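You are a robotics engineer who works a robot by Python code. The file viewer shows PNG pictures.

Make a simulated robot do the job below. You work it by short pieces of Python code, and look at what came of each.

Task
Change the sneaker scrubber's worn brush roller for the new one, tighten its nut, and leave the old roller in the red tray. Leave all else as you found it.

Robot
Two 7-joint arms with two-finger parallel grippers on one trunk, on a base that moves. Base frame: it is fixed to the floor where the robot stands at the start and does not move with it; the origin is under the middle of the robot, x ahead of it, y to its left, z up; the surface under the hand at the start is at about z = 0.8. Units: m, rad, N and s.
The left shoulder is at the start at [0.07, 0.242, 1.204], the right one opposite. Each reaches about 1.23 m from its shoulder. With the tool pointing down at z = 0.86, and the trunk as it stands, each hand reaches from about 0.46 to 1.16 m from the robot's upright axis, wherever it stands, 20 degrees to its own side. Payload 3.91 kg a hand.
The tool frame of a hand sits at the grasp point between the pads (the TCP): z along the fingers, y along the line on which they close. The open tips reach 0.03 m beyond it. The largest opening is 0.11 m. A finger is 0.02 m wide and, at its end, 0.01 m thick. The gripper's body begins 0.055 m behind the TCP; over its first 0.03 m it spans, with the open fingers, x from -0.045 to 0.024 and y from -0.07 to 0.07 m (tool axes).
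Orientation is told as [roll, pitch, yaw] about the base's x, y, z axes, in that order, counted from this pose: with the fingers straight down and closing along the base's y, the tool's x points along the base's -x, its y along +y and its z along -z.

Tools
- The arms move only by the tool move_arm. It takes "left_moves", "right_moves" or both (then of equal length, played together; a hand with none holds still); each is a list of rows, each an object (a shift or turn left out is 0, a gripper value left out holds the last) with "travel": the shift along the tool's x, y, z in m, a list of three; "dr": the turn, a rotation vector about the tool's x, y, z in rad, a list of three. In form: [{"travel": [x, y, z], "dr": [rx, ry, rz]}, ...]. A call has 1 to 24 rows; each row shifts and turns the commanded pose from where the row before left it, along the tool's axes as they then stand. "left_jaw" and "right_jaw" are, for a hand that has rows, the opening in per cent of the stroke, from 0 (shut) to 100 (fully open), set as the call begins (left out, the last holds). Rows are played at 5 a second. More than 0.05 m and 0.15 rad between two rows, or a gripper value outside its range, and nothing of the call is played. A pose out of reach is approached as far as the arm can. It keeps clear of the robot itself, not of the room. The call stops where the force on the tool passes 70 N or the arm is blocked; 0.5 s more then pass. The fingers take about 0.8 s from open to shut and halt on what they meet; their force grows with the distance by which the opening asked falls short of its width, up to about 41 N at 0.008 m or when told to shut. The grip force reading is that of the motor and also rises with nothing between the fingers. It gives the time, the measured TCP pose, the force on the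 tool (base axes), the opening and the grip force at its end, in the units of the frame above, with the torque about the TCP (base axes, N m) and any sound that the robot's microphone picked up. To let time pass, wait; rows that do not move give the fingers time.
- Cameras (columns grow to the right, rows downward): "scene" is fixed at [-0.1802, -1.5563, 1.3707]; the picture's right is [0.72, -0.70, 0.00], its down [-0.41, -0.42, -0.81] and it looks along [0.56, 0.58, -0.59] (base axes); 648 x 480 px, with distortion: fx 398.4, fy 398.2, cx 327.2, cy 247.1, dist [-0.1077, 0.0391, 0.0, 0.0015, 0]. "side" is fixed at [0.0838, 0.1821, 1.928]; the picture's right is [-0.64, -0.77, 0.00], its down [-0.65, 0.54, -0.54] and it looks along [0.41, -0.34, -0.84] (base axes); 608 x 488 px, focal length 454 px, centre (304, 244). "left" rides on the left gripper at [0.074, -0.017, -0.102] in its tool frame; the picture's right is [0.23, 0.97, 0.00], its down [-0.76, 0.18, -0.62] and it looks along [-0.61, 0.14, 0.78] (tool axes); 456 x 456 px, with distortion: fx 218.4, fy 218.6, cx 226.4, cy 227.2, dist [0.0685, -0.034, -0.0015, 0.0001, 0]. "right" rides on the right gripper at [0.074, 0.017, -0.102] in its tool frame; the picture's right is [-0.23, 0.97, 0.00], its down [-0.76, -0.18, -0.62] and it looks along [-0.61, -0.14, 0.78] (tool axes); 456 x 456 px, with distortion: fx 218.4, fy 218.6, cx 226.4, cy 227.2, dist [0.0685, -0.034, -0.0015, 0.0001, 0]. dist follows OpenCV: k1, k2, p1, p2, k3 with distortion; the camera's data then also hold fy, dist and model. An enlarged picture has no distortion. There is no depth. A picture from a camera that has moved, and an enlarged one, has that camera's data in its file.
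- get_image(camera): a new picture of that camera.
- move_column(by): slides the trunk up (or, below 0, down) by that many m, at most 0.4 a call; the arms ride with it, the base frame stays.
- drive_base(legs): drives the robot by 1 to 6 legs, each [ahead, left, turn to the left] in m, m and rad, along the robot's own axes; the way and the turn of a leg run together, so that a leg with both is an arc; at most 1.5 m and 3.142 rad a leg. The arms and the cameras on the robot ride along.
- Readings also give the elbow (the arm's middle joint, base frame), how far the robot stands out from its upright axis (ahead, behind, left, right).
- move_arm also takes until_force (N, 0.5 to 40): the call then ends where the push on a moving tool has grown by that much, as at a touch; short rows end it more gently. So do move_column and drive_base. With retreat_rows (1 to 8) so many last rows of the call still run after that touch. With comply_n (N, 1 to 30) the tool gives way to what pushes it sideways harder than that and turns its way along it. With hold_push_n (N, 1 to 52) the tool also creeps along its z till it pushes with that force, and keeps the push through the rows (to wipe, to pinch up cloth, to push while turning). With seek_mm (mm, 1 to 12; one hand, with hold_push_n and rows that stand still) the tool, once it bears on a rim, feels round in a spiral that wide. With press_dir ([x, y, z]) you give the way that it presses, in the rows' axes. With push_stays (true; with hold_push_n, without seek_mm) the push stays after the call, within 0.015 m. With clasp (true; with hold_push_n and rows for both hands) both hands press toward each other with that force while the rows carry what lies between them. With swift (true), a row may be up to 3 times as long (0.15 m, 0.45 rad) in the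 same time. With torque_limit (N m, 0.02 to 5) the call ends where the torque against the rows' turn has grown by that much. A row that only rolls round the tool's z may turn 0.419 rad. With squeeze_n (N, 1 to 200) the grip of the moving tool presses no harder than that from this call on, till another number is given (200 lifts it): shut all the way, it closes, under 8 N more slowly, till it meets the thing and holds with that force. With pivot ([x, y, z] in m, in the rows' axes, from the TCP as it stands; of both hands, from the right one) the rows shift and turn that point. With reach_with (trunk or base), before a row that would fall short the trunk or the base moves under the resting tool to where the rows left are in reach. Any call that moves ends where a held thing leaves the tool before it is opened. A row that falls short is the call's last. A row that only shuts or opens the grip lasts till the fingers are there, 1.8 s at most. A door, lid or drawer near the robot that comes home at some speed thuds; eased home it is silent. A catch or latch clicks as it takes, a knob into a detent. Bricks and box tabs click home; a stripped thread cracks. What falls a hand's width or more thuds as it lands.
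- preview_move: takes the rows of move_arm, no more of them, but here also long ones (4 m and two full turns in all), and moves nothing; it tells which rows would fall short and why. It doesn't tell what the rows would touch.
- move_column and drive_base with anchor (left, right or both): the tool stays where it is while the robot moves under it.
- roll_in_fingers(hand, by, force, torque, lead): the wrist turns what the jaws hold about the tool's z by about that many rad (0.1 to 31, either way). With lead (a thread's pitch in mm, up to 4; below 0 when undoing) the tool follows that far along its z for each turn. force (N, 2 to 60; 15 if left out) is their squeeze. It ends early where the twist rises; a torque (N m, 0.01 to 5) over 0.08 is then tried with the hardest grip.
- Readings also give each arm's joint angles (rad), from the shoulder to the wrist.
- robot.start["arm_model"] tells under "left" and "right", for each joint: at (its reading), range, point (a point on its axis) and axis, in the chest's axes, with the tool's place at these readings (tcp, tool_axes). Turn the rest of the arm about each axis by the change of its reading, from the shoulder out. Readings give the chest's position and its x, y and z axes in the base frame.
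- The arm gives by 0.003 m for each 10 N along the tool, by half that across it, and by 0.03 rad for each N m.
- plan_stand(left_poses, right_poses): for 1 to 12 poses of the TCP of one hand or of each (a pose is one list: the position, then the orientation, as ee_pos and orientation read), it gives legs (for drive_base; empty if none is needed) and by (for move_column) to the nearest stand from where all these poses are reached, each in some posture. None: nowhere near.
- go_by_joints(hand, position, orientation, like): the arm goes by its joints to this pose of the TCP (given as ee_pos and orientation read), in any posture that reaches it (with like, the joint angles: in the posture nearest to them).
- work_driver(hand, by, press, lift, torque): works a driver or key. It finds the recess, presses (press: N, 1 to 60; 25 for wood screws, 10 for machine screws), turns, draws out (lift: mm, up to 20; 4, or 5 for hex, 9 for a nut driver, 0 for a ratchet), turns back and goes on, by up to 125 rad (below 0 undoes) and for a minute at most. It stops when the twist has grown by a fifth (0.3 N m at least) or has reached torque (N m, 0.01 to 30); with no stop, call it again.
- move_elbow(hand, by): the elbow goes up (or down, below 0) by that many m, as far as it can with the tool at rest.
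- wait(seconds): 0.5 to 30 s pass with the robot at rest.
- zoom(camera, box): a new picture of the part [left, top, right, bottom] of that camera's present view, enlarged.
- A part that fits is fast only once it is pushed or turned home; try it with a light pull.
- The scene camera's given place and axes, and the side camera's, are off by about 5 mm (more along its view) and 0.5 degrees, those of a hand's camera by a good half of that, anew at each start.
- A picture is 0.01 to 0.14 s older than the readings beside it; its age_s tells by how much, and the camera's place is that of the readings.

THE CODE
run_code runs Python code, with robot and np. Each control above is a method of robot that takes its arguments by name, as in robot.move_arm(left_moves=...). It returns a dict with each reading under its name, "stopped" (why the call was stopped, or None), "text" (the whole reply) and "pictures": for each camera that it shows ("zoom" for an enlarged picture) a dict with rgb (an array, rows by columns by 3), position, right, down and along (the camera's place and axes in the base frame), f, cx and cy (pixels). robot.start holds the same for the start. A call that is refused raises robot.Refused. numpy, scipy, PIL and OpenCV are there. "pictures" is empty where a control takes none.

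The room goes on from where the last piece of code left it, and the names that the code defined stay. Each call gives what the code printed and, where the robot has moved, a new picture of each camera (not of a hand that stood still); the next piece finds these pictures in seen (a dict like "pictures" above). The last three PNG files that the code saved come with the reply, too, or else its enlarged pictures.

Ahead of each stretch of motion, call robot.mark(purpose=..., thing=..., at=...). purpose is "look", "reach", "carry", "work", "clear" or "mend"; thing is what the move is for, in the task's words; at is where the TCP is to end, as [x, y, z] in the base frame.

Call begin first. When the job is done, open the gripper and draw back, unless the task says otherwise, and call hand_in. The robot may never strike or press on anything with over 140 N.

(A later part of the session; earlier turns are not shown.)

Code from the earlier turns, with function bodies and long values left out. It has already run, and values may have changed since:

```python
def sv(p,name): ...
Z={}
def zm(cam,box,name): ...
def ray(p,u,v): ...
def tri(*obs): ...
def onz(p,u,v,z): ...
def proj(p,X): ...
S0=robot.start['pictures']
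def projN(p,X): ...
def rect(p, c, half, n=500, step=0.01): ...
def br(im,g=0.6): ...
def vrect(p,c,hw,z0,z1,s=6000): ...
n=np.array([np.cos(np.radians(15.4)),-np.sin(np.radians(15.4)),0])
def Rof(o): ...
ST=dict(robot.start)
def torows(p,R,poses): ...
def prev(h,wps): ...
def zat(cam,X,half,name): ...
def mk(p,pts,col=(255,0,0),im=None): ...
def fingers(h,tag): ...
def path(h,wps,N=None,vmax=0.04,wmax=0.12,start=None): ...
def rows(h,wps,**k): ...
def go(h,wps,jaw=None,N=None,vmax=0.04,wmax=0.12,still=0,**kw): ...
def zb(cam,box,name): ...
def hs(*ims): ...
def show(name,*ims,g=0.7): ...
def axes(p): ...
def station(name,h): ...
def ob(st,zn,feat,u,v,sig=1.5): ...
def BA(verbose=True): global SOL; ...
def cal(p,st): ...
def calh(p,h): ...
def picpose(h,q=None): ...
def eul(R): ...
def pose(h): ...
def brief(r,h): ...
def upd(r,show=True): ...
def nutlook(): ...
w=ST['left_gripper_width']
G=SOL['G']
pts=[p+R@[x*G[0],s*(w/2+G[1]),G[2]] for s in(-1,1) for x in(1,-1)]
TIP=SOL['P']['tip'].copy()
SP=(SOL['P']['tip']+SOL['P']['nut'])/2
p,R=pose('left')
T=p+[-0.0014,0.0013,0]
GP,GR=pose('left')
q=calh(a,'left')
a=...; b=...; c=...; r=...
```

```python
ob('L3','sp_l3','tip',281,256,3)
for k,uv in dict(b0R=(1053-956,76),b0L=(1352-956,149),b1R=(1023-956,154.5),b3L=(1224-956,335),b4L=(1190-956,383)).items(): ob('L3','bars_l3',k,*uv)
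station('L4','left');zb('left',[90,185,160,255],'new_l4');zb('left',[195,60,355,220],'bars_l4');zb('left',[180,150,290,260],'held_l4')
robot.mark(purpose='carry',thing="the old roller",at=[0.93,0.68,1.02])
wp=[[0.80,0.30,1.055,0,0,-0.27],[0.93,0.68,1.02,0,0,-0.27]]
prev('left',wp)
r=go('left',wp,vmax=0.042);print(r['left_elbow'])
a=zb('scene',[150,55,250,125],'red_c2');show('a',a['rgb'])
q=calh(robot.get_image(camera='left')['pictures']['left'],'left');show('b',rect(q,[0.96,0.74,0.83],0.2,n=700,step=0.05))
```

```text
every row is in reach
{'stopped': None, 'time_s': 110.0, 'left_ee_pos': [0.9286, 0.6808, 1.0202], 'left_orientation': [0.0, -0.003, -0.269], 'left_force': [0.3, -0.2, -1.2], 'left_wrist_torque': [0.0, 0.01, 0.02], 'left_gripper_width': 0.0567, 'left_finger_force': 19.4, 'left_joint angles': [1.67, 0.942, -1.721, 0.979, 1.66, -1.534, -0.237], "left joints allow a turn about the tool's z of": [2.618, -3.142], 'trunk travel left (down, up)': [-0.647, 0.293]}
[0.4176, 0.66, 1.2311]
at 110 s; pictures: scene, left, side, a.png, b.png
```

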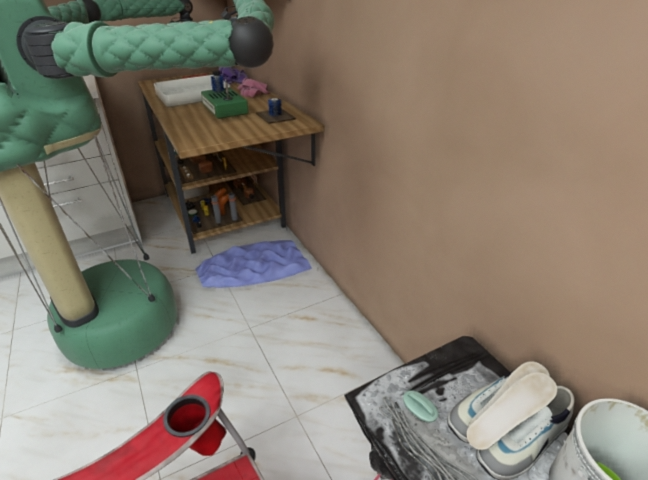

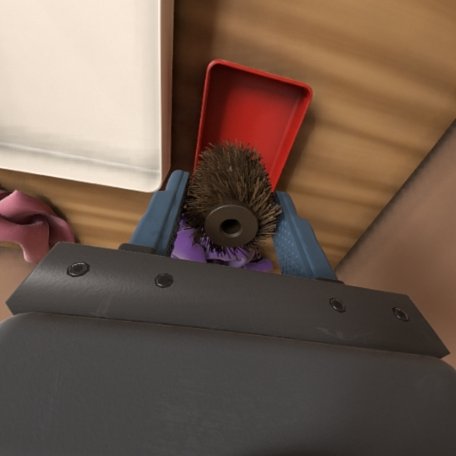

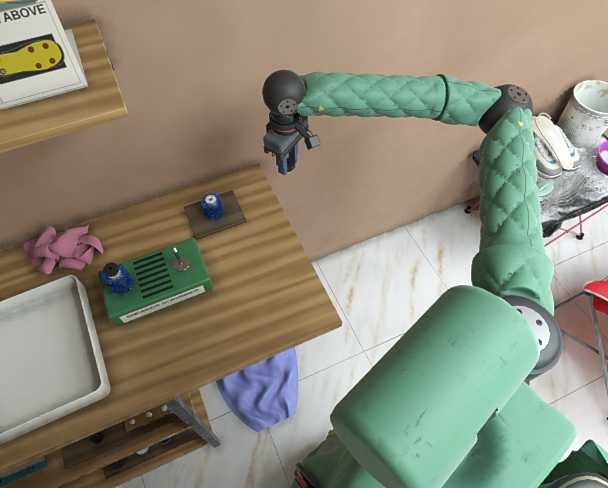

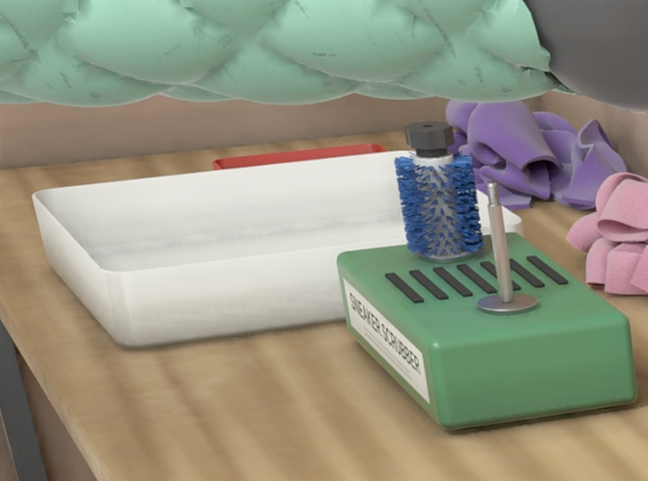

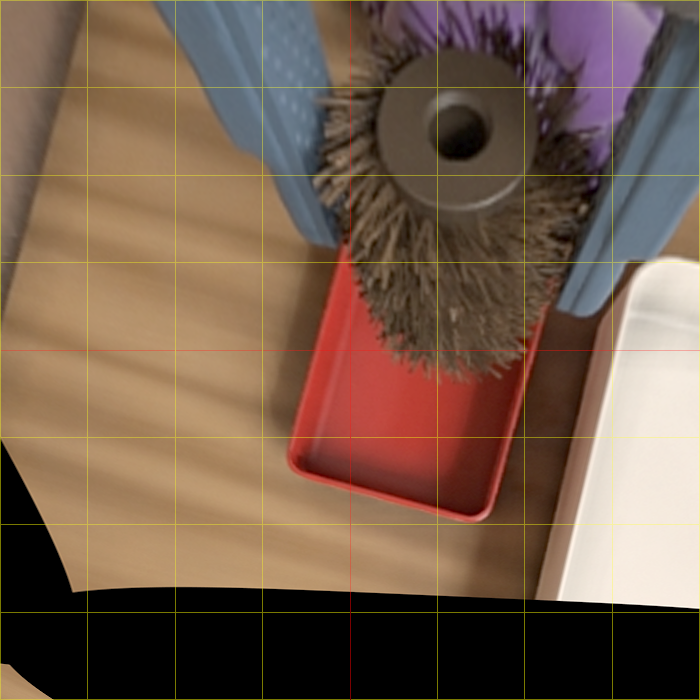

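```python
c=cal(Z['red_c2'],'scene')
FL,e=tri((q,310,87),(c,216,159));print(FL,e)
FR=onz(q,212,61,FL[2]);BL=onz(c,381,145,FL[2]);print(FR,BL,(BL-FL)@n,np.linalg.norm(FL-FR))
RC=(FL+FR)/2+n*0.07;print(RC)
print('white rim',tri((q,163,186),(S0['left'],285,265)) ,[onz(q,*uv,0.87) for uv in[(172,20),(168,175)]])
prev('left',[[RC[0],RC[1],0.95,0,0,-0.27],[RC[0],RC[1],0.86,0,0,-0.27]])
```

```text
[0.8905 0.7692 0.8391] [0.0012 0.0012]
[0.8625 0.6659 0.8391] [1.036  0.7182 0.8391] 0.15378397708364222 0.10695031338366505
[0.944  0.699  0.8391]
white rim (array([0.9578, 0.6078, 0.8683]), array([0.0254, 0.0254])) [array([0.8336, 0.6369, 0.87  ]), array([0.9685, 0.6038, 0.87  ])]
every row is in reach
at 110 s; pictures: scene, side
```

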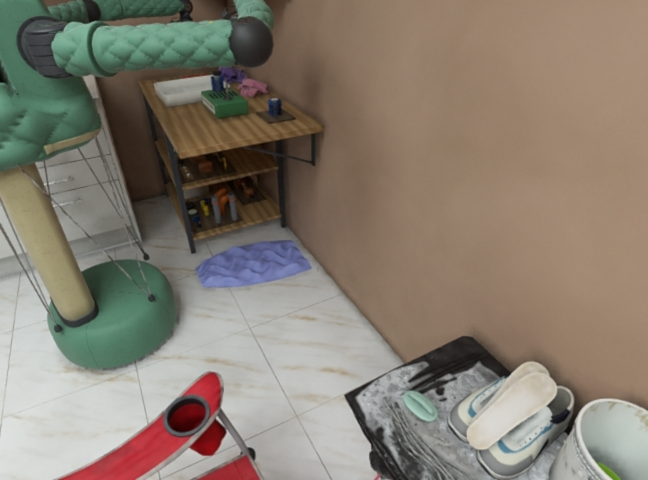

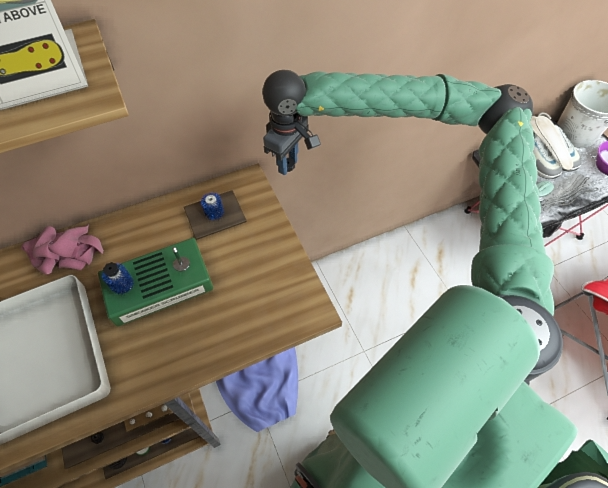

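```python
robot.mark(purpose='carry',thing="the old roller",at=[0.944,0.699,0.864])
r=upd(robot.move_elbow(hand='left',by=0.08),False);print(r['left_elbow'],r['left_ee_pos'])
r=go('left',[[0.944,0.699,0.96,0,0,-0.27],[0.944,0.699,0.88,0,0,-0.27]],vmax=0.028);print(r['left_elbow'])
if r['stopped'] is None and np.linalg.norm(r['left_force'])<4:
    p,R=pose('left')
    r=go('left',[[0.944,0.699,0.856,0,0,-0.27]],vmax=0.003,until_force=3);print(r['left_elbow'])
```

```text
[0.4264, 0.6327, 1.3186] [0.929, 0.6803, 1.0206]
{'stopped': None, 'time_s': 113.3, 'left_ee_pos': [0.9478, 0.699, 0.879], 'left_orientation': [-0.002, -0.003, -0.269], 'left_force': [-0.1, -0.3, 0.2], 'left_wrist_torque': [-0.01, -0.02, -0.03], 'left_gripper_width': 0.0567, 'left_finger_force': 19.3, 'left_joint angles': [1.641, 0.831, -2.091, 0.808, 1.943, -1.262, -0.361], "left joints allow a turn about the tool's z of": [2.618, -3.491], 'trunk travel left (down, up)': [-0.647, 0.293]}
[0.4586, 0.6202, 1.2123]
{'stopped': "stopped in row 7 (left hand): the force on the tool changed by as much as was asked; the commanded pose now lies on the row's line, as far along as the tool got", 'time_s': 115.2, 'left_ee_pos': [0.945, 0.6987, 0.8675], 'left_orientation': [-0.002, -0.003, -0.269], 'left_force': [-0.3, -0.9, -0.1], 'left_wrist_torque': [0.02, -0.02, -0.02], 'left_gripper_width': 0.0567, 'left_finger_force': 19.4, 'left_joint angles': [1.625, 0.833, -2.08, 0.808, 1.937, -1.251, -0.361], "left joints allow a turn about the tool's z of": [2.618, -3.491], 'trunk travel left (down, up)': [-0.649, 0.291], 'stopped in row 7 (left hand)': "the force on the tool changed by as much as was asked; the commanded pose now lies on the row's line, as far along as the tool got"}
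[0.4581, 0.6216, 1.2068]
at 115 s; pictures: scene, left, side
```

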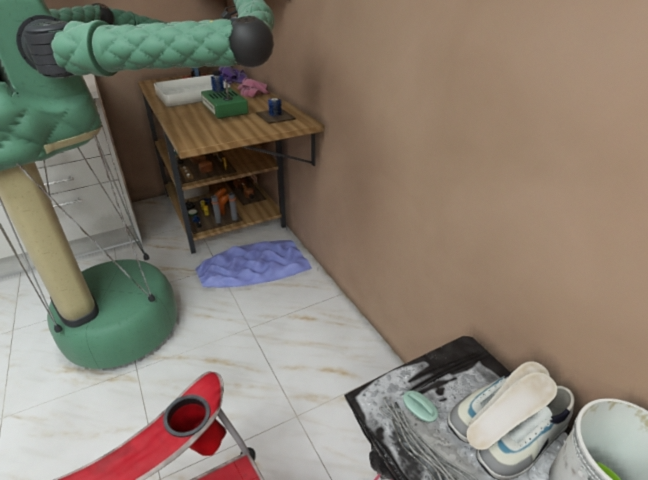

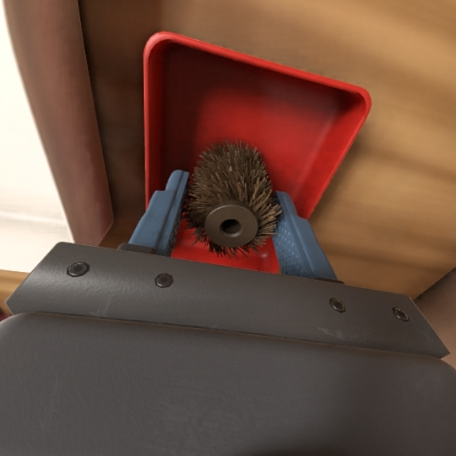

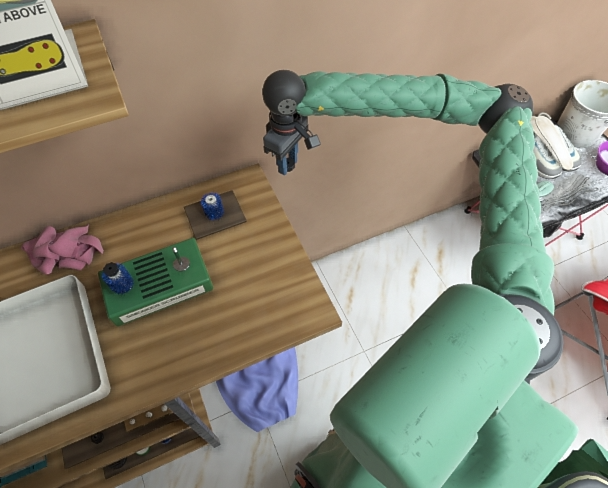

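```python
robot.mark(purpose='clear',thing="the old roller",at=[0.94,0.695,0.97])
p,R=pose('left')
rw=[{'travel':[0,0,0]}]*3+rows('left',[[p[0],p[1],0.93,0,0,-0.27],[0.94,0.695,0.97,0,0,-0.27]],vmax=0.03)
r=upd(robot.move_arm(left_moves=rw,left_jaw=65))
sv(robot.get_image(camera='left')['pictures']['left'],'a.png')
NEW=SOL['P']['new'].copy()
wp=[[0.93,0.60,1.0,0,0,-0.27],[0.905,0.12,1.0,0,0,-0.27],[NEW[0],NEW[1],0.94,0,0,-0.27]]
prev('left',wp)
if r['stopped'] is None:
    robot.mark(purpose='reach',thing="the new roller",at=[float(NEW[0]),float(NEW[1]),0.94])
    r=go('left',wp,jaw=76,vmax=0.044);print(r['left_elbow'],picpose('left')[0])
    station('L5','left');a=zat('left',NEW,35,'new_l5');b=zb('left',[130,60,350,280],'mat_l5')
    show('b',mk(calh(a,'left'),[NEW]),mk(calh(b,'left'),list(SOL['P'].values())),g=0.9)
    show('c',Z['new_l4']['rgb'],Z['bars_l4']['rgb'],g=0.9)
```

```text
{'stopped': None, 'time_s': 117.7, 'left_ee_pos': [0.9422, 0.6954, 0.97], 'left_orientation': [-0.002, 0.004, -0.27], 'left_force': [0.3, 0.2, -0.4], 'left_wrist_torque': [-0.02, 0.0, 0.02], 'left_gripper_width': 0.0717, 'left_finger_force': 0.0, 'left_joint angles': [1.756, 0.867, -2.073, 0.878, 1.897, -1.372, -0.321], "left joints allow a turn about the tool's z of": [2.618, -3.316], 'trunk travel left (down, up)': [-0.649, 0.291]}
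every row is in reach
{'stopped': None, 'time_s': 123.0, 'left_ee_pos': [0.8893, -0.1176, 0.9374], 'left_orientation': [0.006, -0.004, -0.272], 'left_force': [-0.1, 0.3, 0.6], 'left_wrist_torque': [0.0, 0.0, 0.01], 'left_gripper_width': 0.0834, 'left_finger_force': 0.0, 'left_joint angles': [1.763, 0.124, -2.023, 1.26, 1.885, -1.227, 0.77], "left joints allow a turn about the tool's z of": [3.665, -2.443], 'trunk travel left (down, up)': [-0.649, 0.291]}
[0.6042, 0.2768, 1.2895] [ 0.8892 -0.1176  0.9371]
at 123 s; pictures: scene, left, side, a.png, b.png, c.png
```

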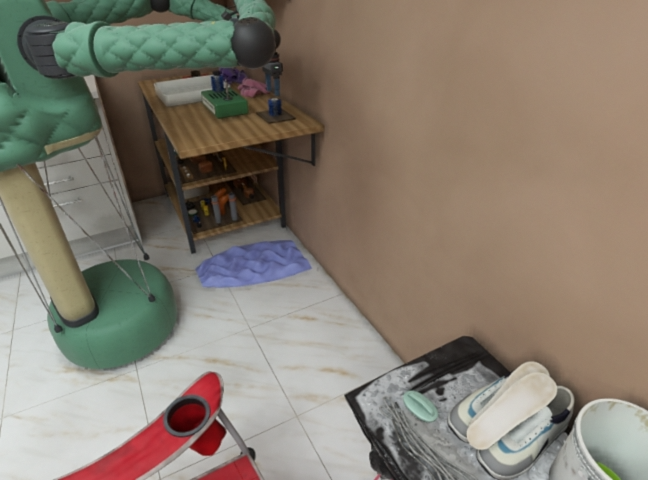

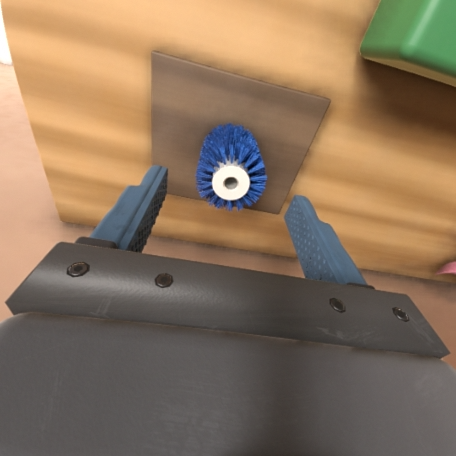

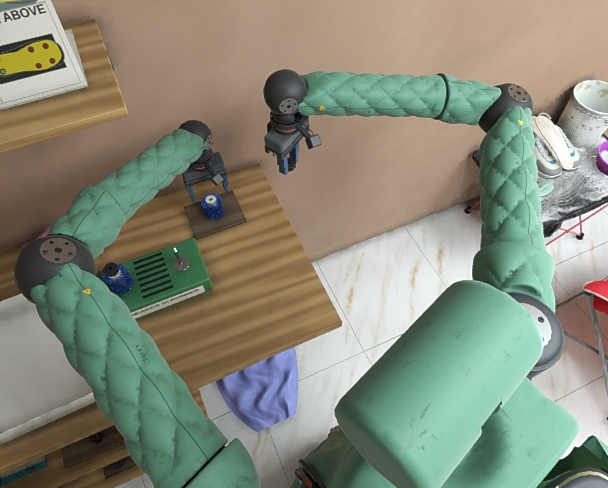

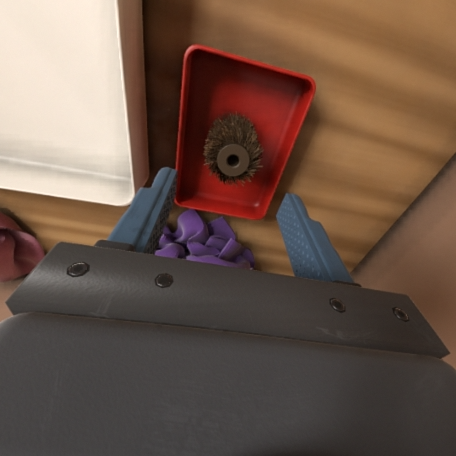

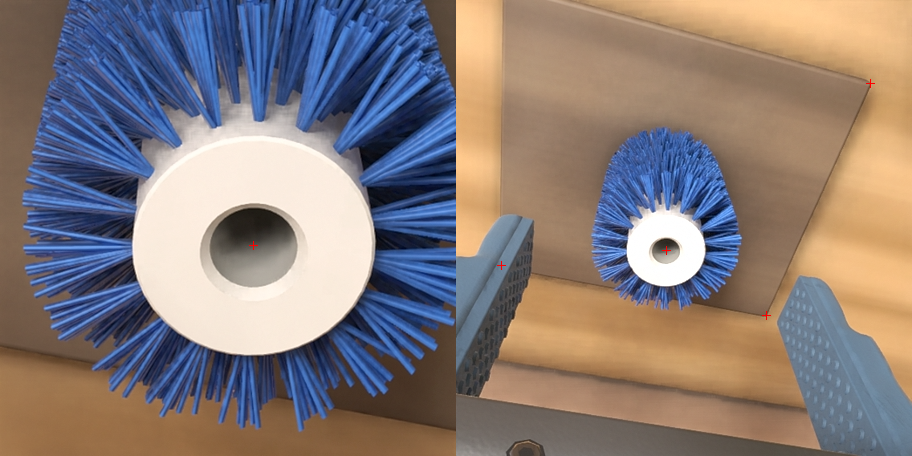

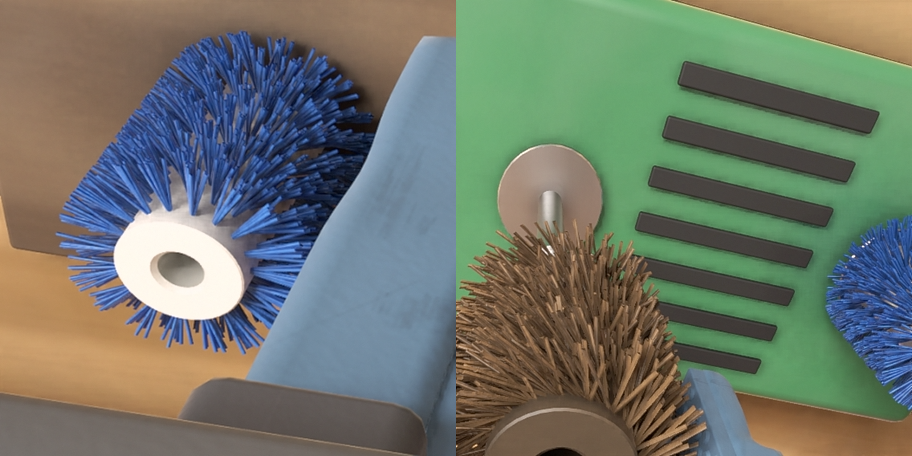

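```python
ob('L5','new_l5','new',254,252.5,2);ob('L5','mat_l5','mFL',870-456,85);ob('L5','mat_l5','mBL',766-456,317)
ob('L4','new_l4','new',177.5,270,2)
for k,uv in dict(b0R=(681-456,74),b0L=(875-456,123.5),b1R=(665-456,127),b3L=(810-456,260),b4L=(792-456,298),b6L=(758-456,367.5)).items(): ob('L4','bars_l4',k,*uv)
BA();NEW=SOL['P']['new'].copy();TIP=SOL['P']['tip'].copy()
robot.mark(purpose='reach',thing="the new roller",at=[float(NEW[0]),float(NEW[1]),0.870])
r=go('left',[[NEW[0],NEW[1],0.91,0,0,-0.27],[NEW[0],NEW[1],0.870,0,0,-0.27]],vmax=0.02);print(picpose('left')[0],eul(picpose('left')[1]))
a=zat('left',NEW,40,'new_l6');q=calh(a,'left')
show('a',mk(q,[NEW]),rect(q,np.r_[pose('left')[0][:2],NEW[2]],0.02,step=0.005),g=1.3)
```

```text
rms 0.4816351061330602 [('left_f-1_1', ('f', 'L1', -1, 1), np.float64(1.0)), ('both_s', 'mFR', np.float64(1.0)), ('left_f-1_0', ('f', 'L0', -1, -1), np.float64(0.9)), ('mat_r0', 'mFL', np.float64(0.9)), ('old_c', 'nut2', np.float64(0.9))]
side [ 0.0011  0.0021  0.0005  0.0053 -0.0035  0.0055]
scene [ 0.0016 -0.0022  0.0032 -0.0095 -0.0064  0.0017]
right [-0.0036  0.0031  0.0044 -0.0033 -0.0053  0.0016]
left [ 0.0012 -0.0034  0.0005 -0.0008  0.0025  0.0025]
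R0 [-0.0002 -0.0004 -0.0003 -0.0006 -0.0001  0.0005]
L0 [ 0.0001  0.0002 -0.0001  0.0005 -0.     -0.    ]
R1 [-0.0004  0.0001 -0.0002 -0.0002  0.0002  0.0003]
R2 [ 0.0004  0.0004 -0.0002 -0.0001  0.0001  0.0003]
R3 [-0.  0.  0. -0. -0.  0.]
R4 [-0.0005  0.0003  0.0001  0.0003  0.0001  0.0007]
L1 [ 0.0006 -0.0002  0.0007 -0.0002 -0.0001 -0.0003]
L2 [ 0.0001 -0.0008  0.0001  0.      0.      0.    ]
L3 [-0.0002  0.0002  0.0003  0.0005 -0.0001 -0.0003]
L4 [ 0.0005  0.0002 -0.0001  0.0004 -0.0002 -0.0003]
L5 [-0.0004 -0.0001 -0.0002 -0.      0.0002  0.0001]
G [ 0.0098  0.0012  0.029   0.0236 -0.0654  0.0254  0.0464]
b0L [0.7441 0.1895 0.8731] [0.0005 0.0005 0.0018]
b0R [0.7238 0.1127 0.8727] [0.0005 0.0004 0.0018]
b1R [0.7413 0.1079 0.873 ] [0.0005 0.0004 0.0018]
b3L [0.7973 0.1755 0.8729] [0.0006 0.0005 0.0019]
b4L [0.8153 0.1706 0.8726] [0.0007 0.0006 0.0021]
b6L [0.8505 0.161  0.8732] [0.0008 0.0006 0.0021]
b6R [0.83   0.084  0.8728] [0.0005 0.0005 0.0018]
mBL [ 0.9801 -0.0564  0.8081] [0.0022 0.0008 0.0033]
mBR [ 0.9371 -0.2098  0.8092] [0.001  0.0008 0.0021]
mFL [ 0.855  -0.0235  0.8085] [0.0007 0.0007 0.0019]
mFR [ 0.8133 -0.1765  0.808 ] [0.0008 0.0007 0.0019]
new [ 0.8961 -0.1169  0.8793] [0.0007 0.0005 0.0019]
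nut [0.7667 0.0615 0.9652] [0.0004 0.0004 0.0017]
nut2 [0.8072 0.2121 0.9652] [0.0008 0.001  0.0019]
tip [0.7667 0.0616 0.9564] [0.0006 0.0004 0.0018]
{'stopped': None, 'time_s': 124.6, 'left_ee_pos': [0.8988, -0.1154, 0.8713], 'left_orientation': [-0.003, 0.002, -0.271], 'left_force': [0.9, 0.4, 0.4], 'left_wrist_torque': [-0.01, -0.02, -0.02], 'left_gripper_width': 0.0834, 'left_finger_force': 0.0, 'left_joint angles': [1.679, 0.105, -2.04, 1.197, 1.852, -1.183, 0.742], "left joints allow a turn about the tool's z of": [3.665, -2.443], 'trunk travel left (down, up)': [-0.649, 0.291]}
[ 0.8979 -0.1166  0.8689] [-0.0034  0.0059 -0.2697]
at 125 s; pictures: scene, left, side, a.png
```

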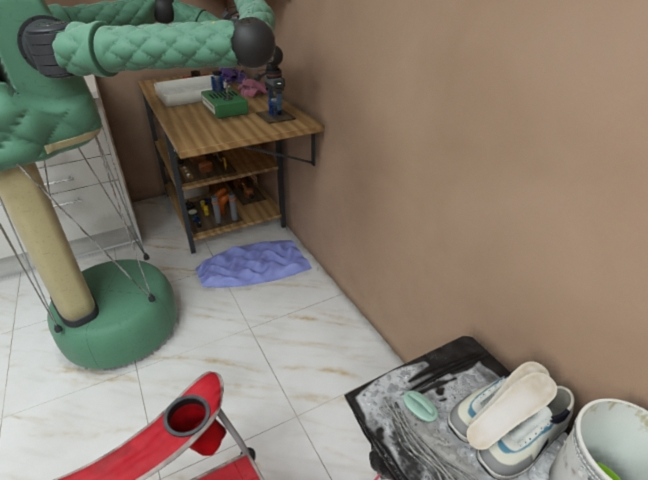

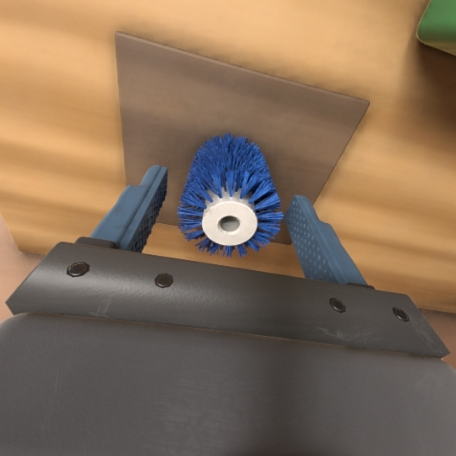

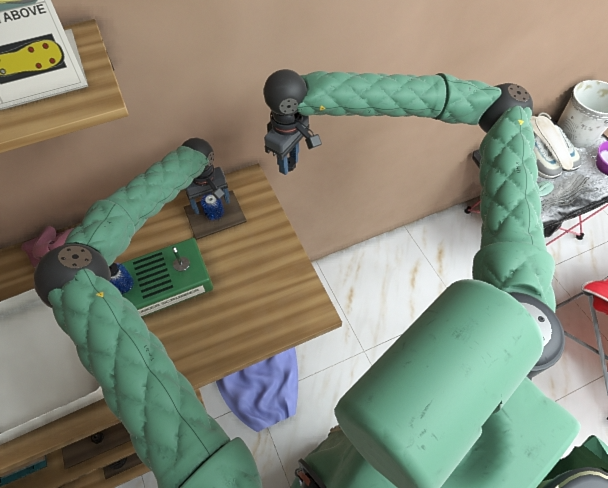

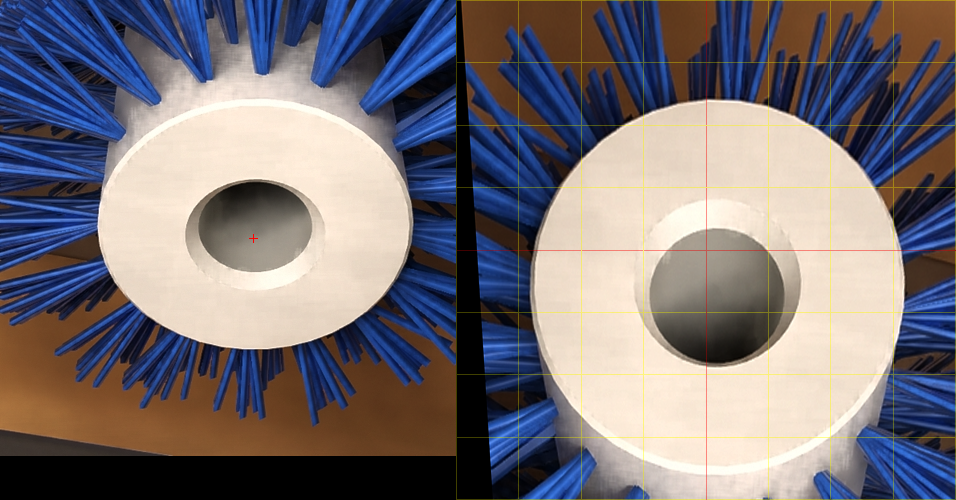

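```python
p,R=pose('left');T=p+[-0.0022,-0.0008,0]
robot.mark(purpose='reach',thing="the new roller",at=list(map(float,T)))
r=go('left',[[*T,0,0,-0.272]],N=1,jaw=0,still=5,squeeze_n=20)
NP,NR=pose('left');print(NP,eul(NR))
zb('left',[180,150,290,260],'held_n0')
if 0.052<r['left_gripper_width']<0.06:
    robot.mark(purpose='carry',thing="the new roller",at=[0.7667,0.0616,1.032])
    r=go('left',[[NP[0],NP[1],0.91,0,0,-0.272],[0.86,-0.07,1.0,0,0,-0.272],[0.80,0.015,1.042,0,0,-0.272],[0.7667,0.0616,1.036,0,0,-0.272]],vmax=0.03)
    print(r['left_elbow'],picpose('left')[0],eul(picpose('left')[1]))
    station('L6','left');zb('left',[180,150,290,260],'held_n1');zb('left',[195,60,355,220],'bars_l6')
    show('a',Z['held_l4']['rgb'],Z['held_n1']['rgb'],Z['bars_l6']['rgb'],g=0.9)
    a=zb('scene',[205,66,251,102],'ins_c');b=zb('side',[150,215,200,265],'ins_s');c=zat('right',[0.7666,0.0614,0.96],25,'ins_r')
    show('b',vrect(cal(a,'scene'),TIP,0.04,0.93,1.0,s=7000),b['rgb'],c['rgb'],g=0.9)
```

```text
{'stopped': None, 'time_s': 126.2, 'left_ee_pos': [0.8968, -0.117, 0.8717], 'left_orientation': [0.002, -0.001, -0.271], 'left_force': [0.5, -1.0, 0.3], 'left_mean force': [0.02, 0.06, -0.07], 'left_wrist_torque': [-0.02, -0.03, 0.01], 'left_gripper_width': 0.0566, 'left_finger_force': 20.2, 'left_joint angles': [1.681, 0.103, -2.042, 1.203, 1.845, -1.183, 0.752], "left joints allow a turn about the tool's z of": [3.665, -2.443], 'trunk travel left (down, up)': [-0.649, 0.291]}
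[ 0.8966 -0.1171  0.8713] [ 0.0024  0.0002 -0.2706]
{'stopped': None, 'time_s': 129.2, 'left_ee_pos': [0.7673, 0.0614, 1.0365], 'left_orientation': [0.002, -0.001, -0.273], 'left_force': [0.6, 0.1, -0.6], 'left_wrist_torque': [0.01, -0.01, -0.04], 'left_gripper_width': 0.0566, 'left_finger_force': 19.5, 'left_joint angles': [1.976, 0.518, -2.044, 1.792, 1.859, -1.248, 0.874], "left joints allow a turn about the tool's z of": [3.84, -2.443], 'trunk travel left (down, up)': [-0.649, 0.291]}
[0.5227, 0.4814, 1.3814] [0.7666 0.0612 1.0362] [ 0.0047  0.0031 -0.27  ]
at 129 s; pictures: scene, left, side, a.png, b.png
```

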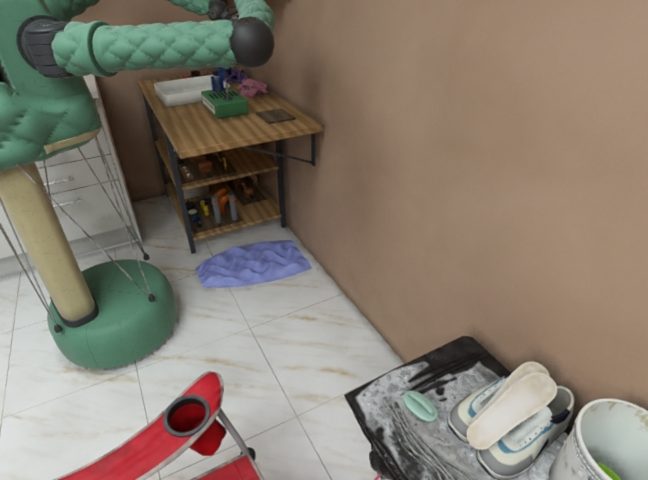

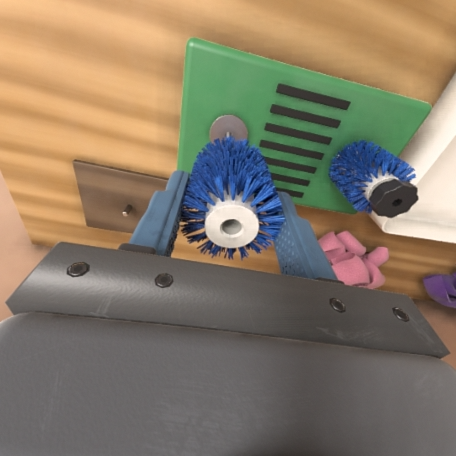

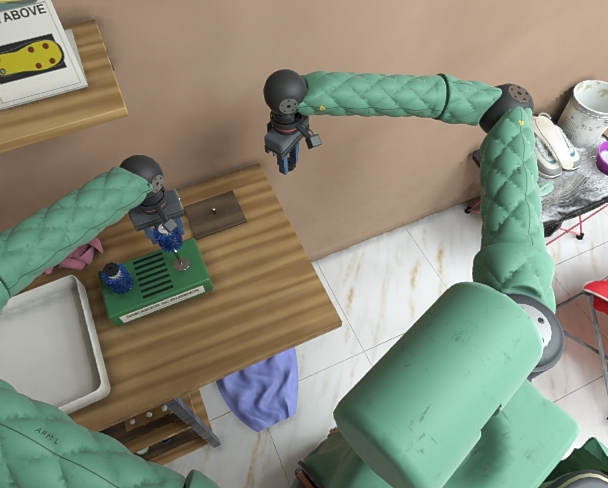

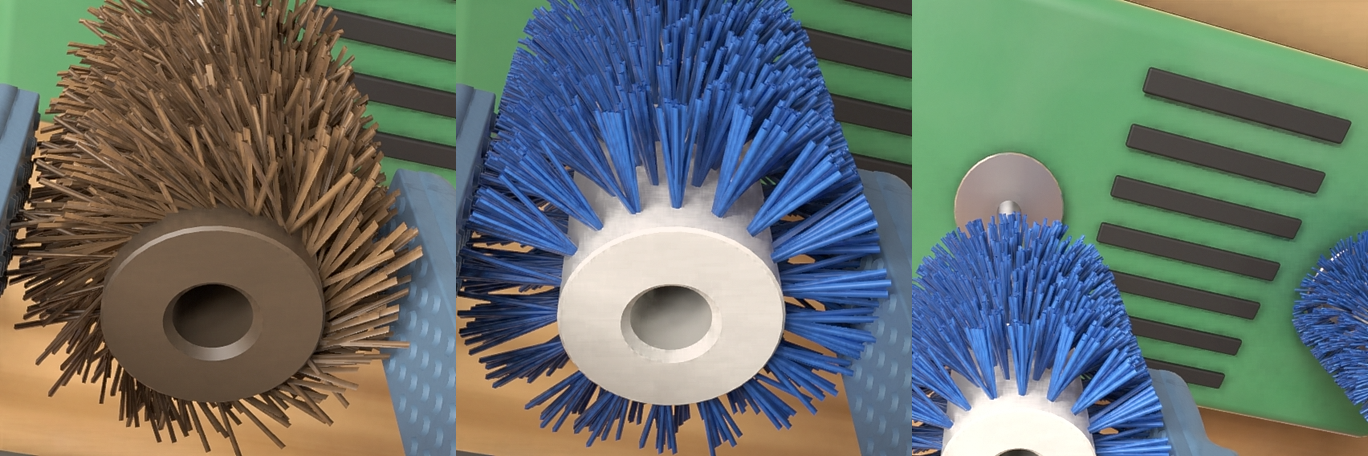

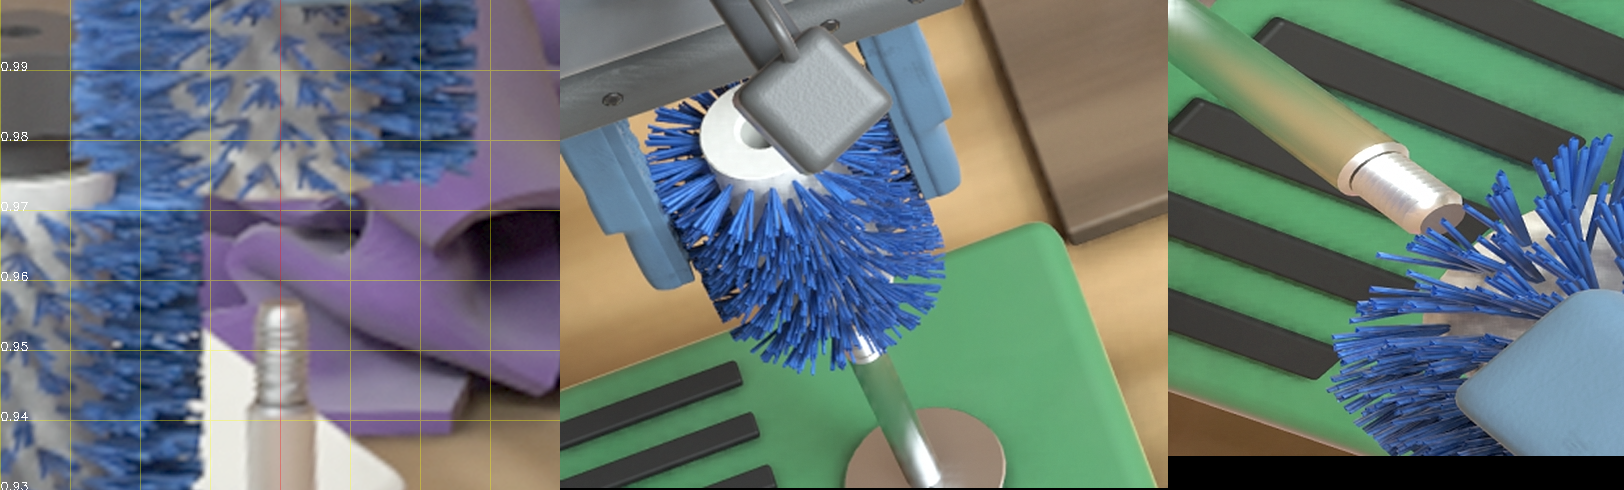

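```python
for k,uv in dict(b0R=(1146-912,82),b0L=(1346-912,133),b1R=(1129-912,137),b3L=(1276-912,272),b4L=(1257-912,311),b6L=(1221-912,381.5)).items(): ob('L6','bars_l6',k,*uv)
BA(False)
p,R=SOL['T']['L6'];print(p,eul(R))
top=onz(cal(Z['held_n1'],'L6'),671-456,322,p[2]+0.0083);print('top',top)
p4,R4=SOL['T']['L4'];print('old top',onz(cal(Z['held_l4'],'L4'),212.5,320.5,p4[2]+0.0083),p4)
ax=R@NR.T@np.array([0,0,-1.]);print('bottom',top+ax*0.07,'tip',SOL['P']['tip'])
b=zb('side',[160,185,250,275],'both_s2');show('a',Z['both_s']['rgb'],b['rgb'],g=0.9)
```

```text
rms 0.47950066852865425 [('left_f-1_1', ('f', 'L1', -1, 1), np.float64(1.0)), ('both_s', 'mFR', np.float64(1.0)), ('left_f-1_0', ('f', 'L0', -1, -1), np.float64(0.9)), ('old_c', 'nut2', np.float64(0.9)), ('mat_r0', 'mFL', np.float64(0.9))]
b0L [0.7442 0.1896 0.8731] [0.0005 0.0005 0.0018]
b0R [0.7239 0.1127 0.8727] [0.0005 0.0004 0.0018]
b1R [0.7414 0.1079 0.873 ] [0.0005 0.0004 0.0018]
b3L [0.7974 0.1755 0.8729] [0.0006 0.0005 0.0019]
b4L [0.8153 0.1706 0.8727] [0.0007 0.0006 0.002 ]
b6L [0.8506 0.161  0.8731] [0.0007 0.0006 0.002 ]
b6R [0.8301 0.084  0.8728] [0.0005 0.0005 0.0018]
mBL [ 0.9802 -0.0564  0.8081] [0.0022 0.0008 0.0033]
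mBR [ 0.9372 -0.2098  0.8091] [0.001  0.0008 0.0021]
mFL [ 0.8551 -0.0235  0.8085] [0.0007 0.0007 0.0019]
mFR [ 0.8134 -0.1765  0.808 ] [0.0008 0.0007 0.0019]
new [ 0.8962 -0.1169  0.8793] [0.0007 0.0005 0.0019]
nut [0.7668 0.0615 0.9652] [0.0004 0.0004 0.0017]
nut2 [0.8074 0.2121 0.9652] [0.0008 0.001  0.0019]
tip [0.7668 0.0616 0.9564] [0.0006 0.0003 0.0018]
[0.7661 0.0613 1.0364] [ 0.0027  0.0006 -0.2719]
top [0.7655 0.0614 1.0447]
old top [0.7656 0.0627 1.0563] [0.7665 0.0629 1.048 ]
bottom [0.7655 0.0615 0.9747] tip [0.7668 0.0616 0.9564]
at 129 s; pictures: a.png
```

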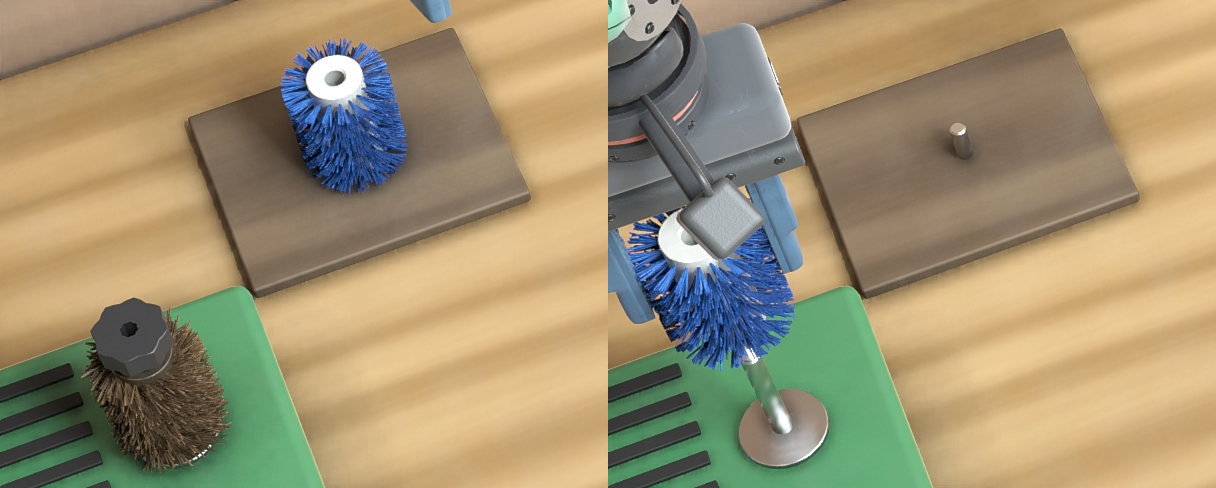

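```python
p,R=pose('left');T=p+[0.0011,0,0]
robot.mark(purpose='carry',thing="the new roller",at=[0.7672,0.0616,0.936])
r=go('left',[[T[0],T[1],1.026,0,0,-0.272],[T[0],T[1],0.932,0,0,-0.272]],vmax=0.006,until_force=8)
print(picpose('left')[0])
a=zb('scene',[205,70,251,106],'seat_c');b=zb('left',[180,150,290,260],'x')
show('a',vrect(cal(Z['sp_c'],'scene'),TIP,0.04,0.865,0.965,s=6000),vrect(cal(a,'scene'),TIP,0.04,0.865,0.965,s=6000),b['rgb'],g=1)
```

```text
{'stopped': "stopped in row 20 (left hand): the force on the tool changed by as much as was asked; the commanded pose now lies on the row's line, as far along as the tool got", 'time_s': 134.5, 'left_ee_pos': [0.7681, 0.0612, 0.9361], 'left_orientation': [0.002, -0.003, -0.269], 'left_force': [-1.6, 2.8, 1.6], 'left_wrist_torque': [0.07, 0.0, 0.0], 'left_gripper_width': 0.0566, 'left_finger_force': 20.4, 'left_joint angles': [1.874, 0.492, -2.107, 1.78, 1.756, -1.14, 0.908], "left joints allow a turn about the tool's z of": [3.84, -2.269], 'trunk travel left (down, up)': [-0.649, 0.291], 'stopped in row 20 (left hand)': "the force on the tool changed by as much as was asked; the commanded pose now lies on the row's line, as far along as the tool got"}
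[0.7674 0.0608 0.935 ]
at 134 s; pictures: scene, left, side, a.png
```

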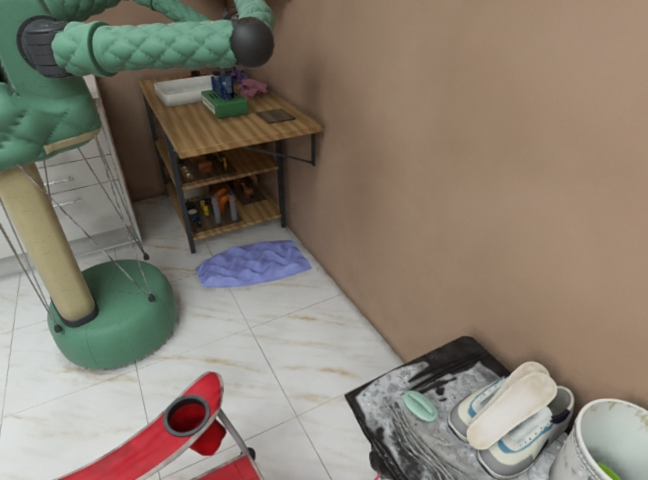

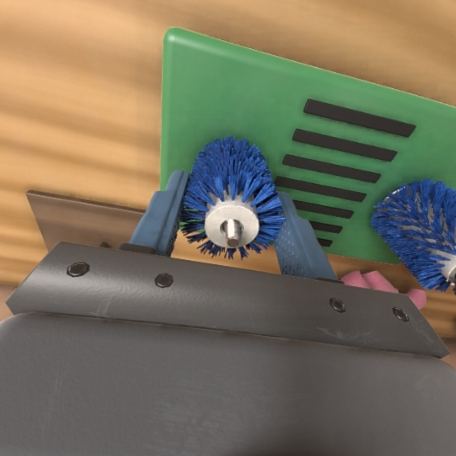

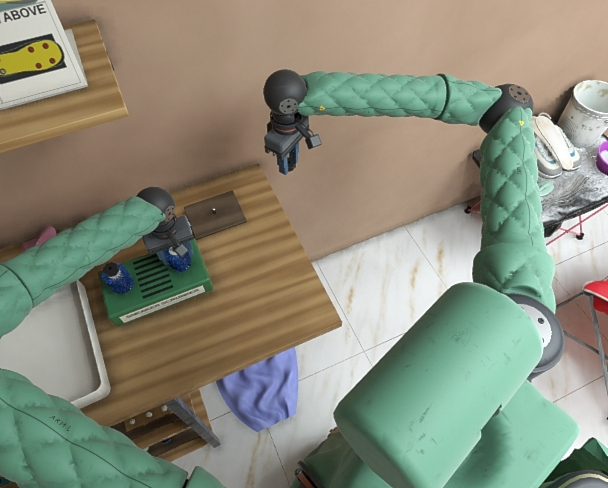

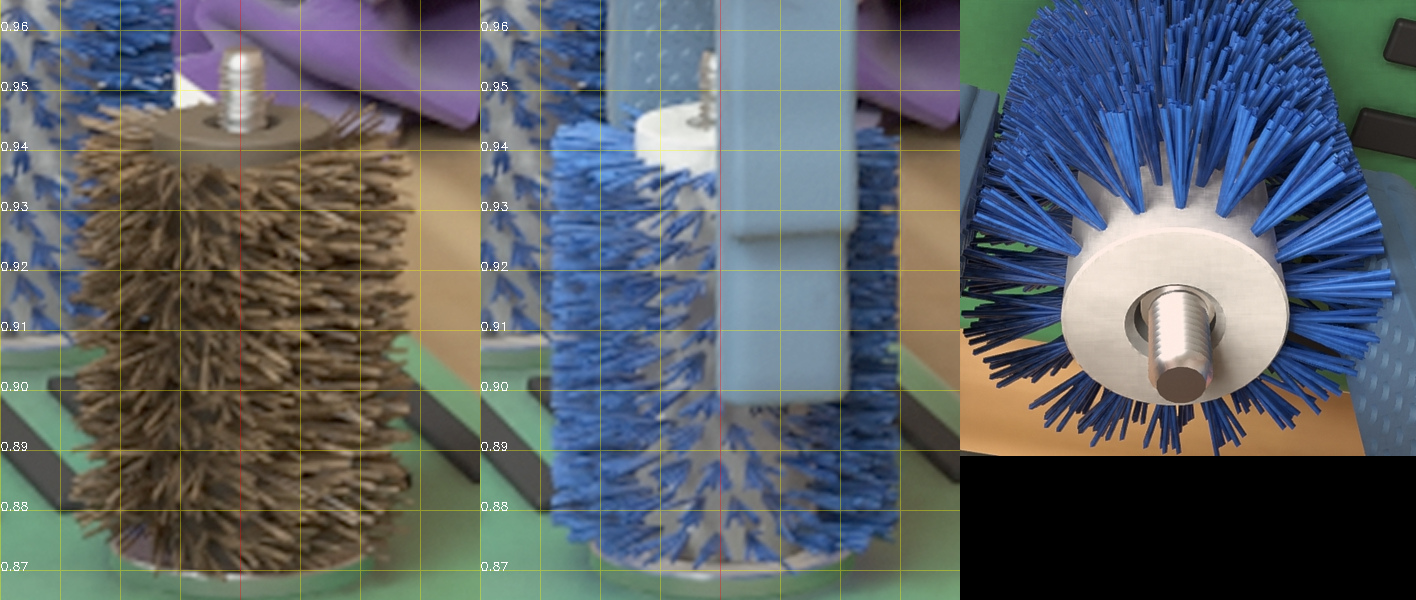

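```python
robot.mark(purpose='clear',thing="the new roller",at=[0.75,0.11,1.035])
p,R=pose('left')
rw=[{'travel':[0,0,0]}]*3+rows('left',[[p[0],p[1],1.005,0,0,-0.27],[0.75,0.11,1.035,0,0,-0.27]],vmax=0.032)
r=upd(robot.move_arm(left_moves=rw,left_jaw=76))
HAND='right'
robot.mark(purpose='carry',thing="the nut",at=[0.7668,0.0618,1.003])
rr=rows('right',[[0.755,0.02,1.025,0,0,0.74],[0.7668,0.0618,1.003,0,0,0.806]],vmax=0.035)
lr=rows('left',[[0.67,0.36,1.06,0,0,-0.27]],vmax=0.04)
lr+= [{'travel':[0,0,0]}]*(len(rr)-len(lr))
print(robot.preview_move(left_moves=lr,right_moves=rr)['text'])
r=upd(robot.move_arm(left_moves=lr,right_moves=rr));print(r['left_ee_pos'],r['left_elbow'],picpose('right')[0],eul(picpose('right')[1]))
station('R5','right');a=zb('right',[235,120,345,230],'bars_r5');c=zb('right',[170,150,270,250],'nut_held1');b=zb('scene',[205,62,251,100],'on_c');s=zb('side',[145,205,205,265],'on_s')
show('a',vrect(cal(b,'scene'),TIP,0.035,0.93,0.99,s=8000),s['rgb'],g=0.8)
show('b',Z['nut_held0']['rgb'],c['rgb']);show('c',Z['bars_r3']['rgb'],a['rgb'])
```

```text
{'stopped': None, 'time_s': 137.5, 'left_ee_pos': [0.7509, 0.1125, 1.0324], 'left_orientation': [-0.003, 0.004, -0.27], 'left_force': [0.2, -0.4, 0.0], 'left_wrist_torque': [0.01, -0.01, 0.02], 'left_gripper_width': 0.0836, 'left_finger_force': 0.0, 'left_joint angles': [1.99, 0.614, -2.063, 1.861, 1.838, -1.248, 0.846], "left joints allow a turn about the tool's z of": [3.84, -2.269], 'trunk travel left (down, up)': [-0.649, 0.291]}
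every row is in reach
{'stopped': None, 'time_s': 141.0, 'right_ee_pos': [0.7644, 0.062, 1.0024], 'right_orientation': [-0.001, -0.001, 0.801], 'right_force': [0.4, 0.4, 0.1], 'right_wrist_torque': [0.02, -0.03, 0.01], 'right_gripper_width': 0.0338, 'right_finger_force': 39.1, 'right_joint angles': [1.504, 0.386, -1.492, 1.689, -1.635, 1.627, -2.644], "right joints allow a turn about the tool's z of": [5.76, -0.175], 'trunk travel left (down, up)': [-0.649, 0.291]}
[0.6704, 0.3614, 1.0595] [0.3131, 0.7089, 1.3366] [0.7678 0.0618 1.0021] [-0.0005  0.0037  0.802 ]
at 141 s; pictures: scene, right, left, side, a.png, b.png, c.png
```

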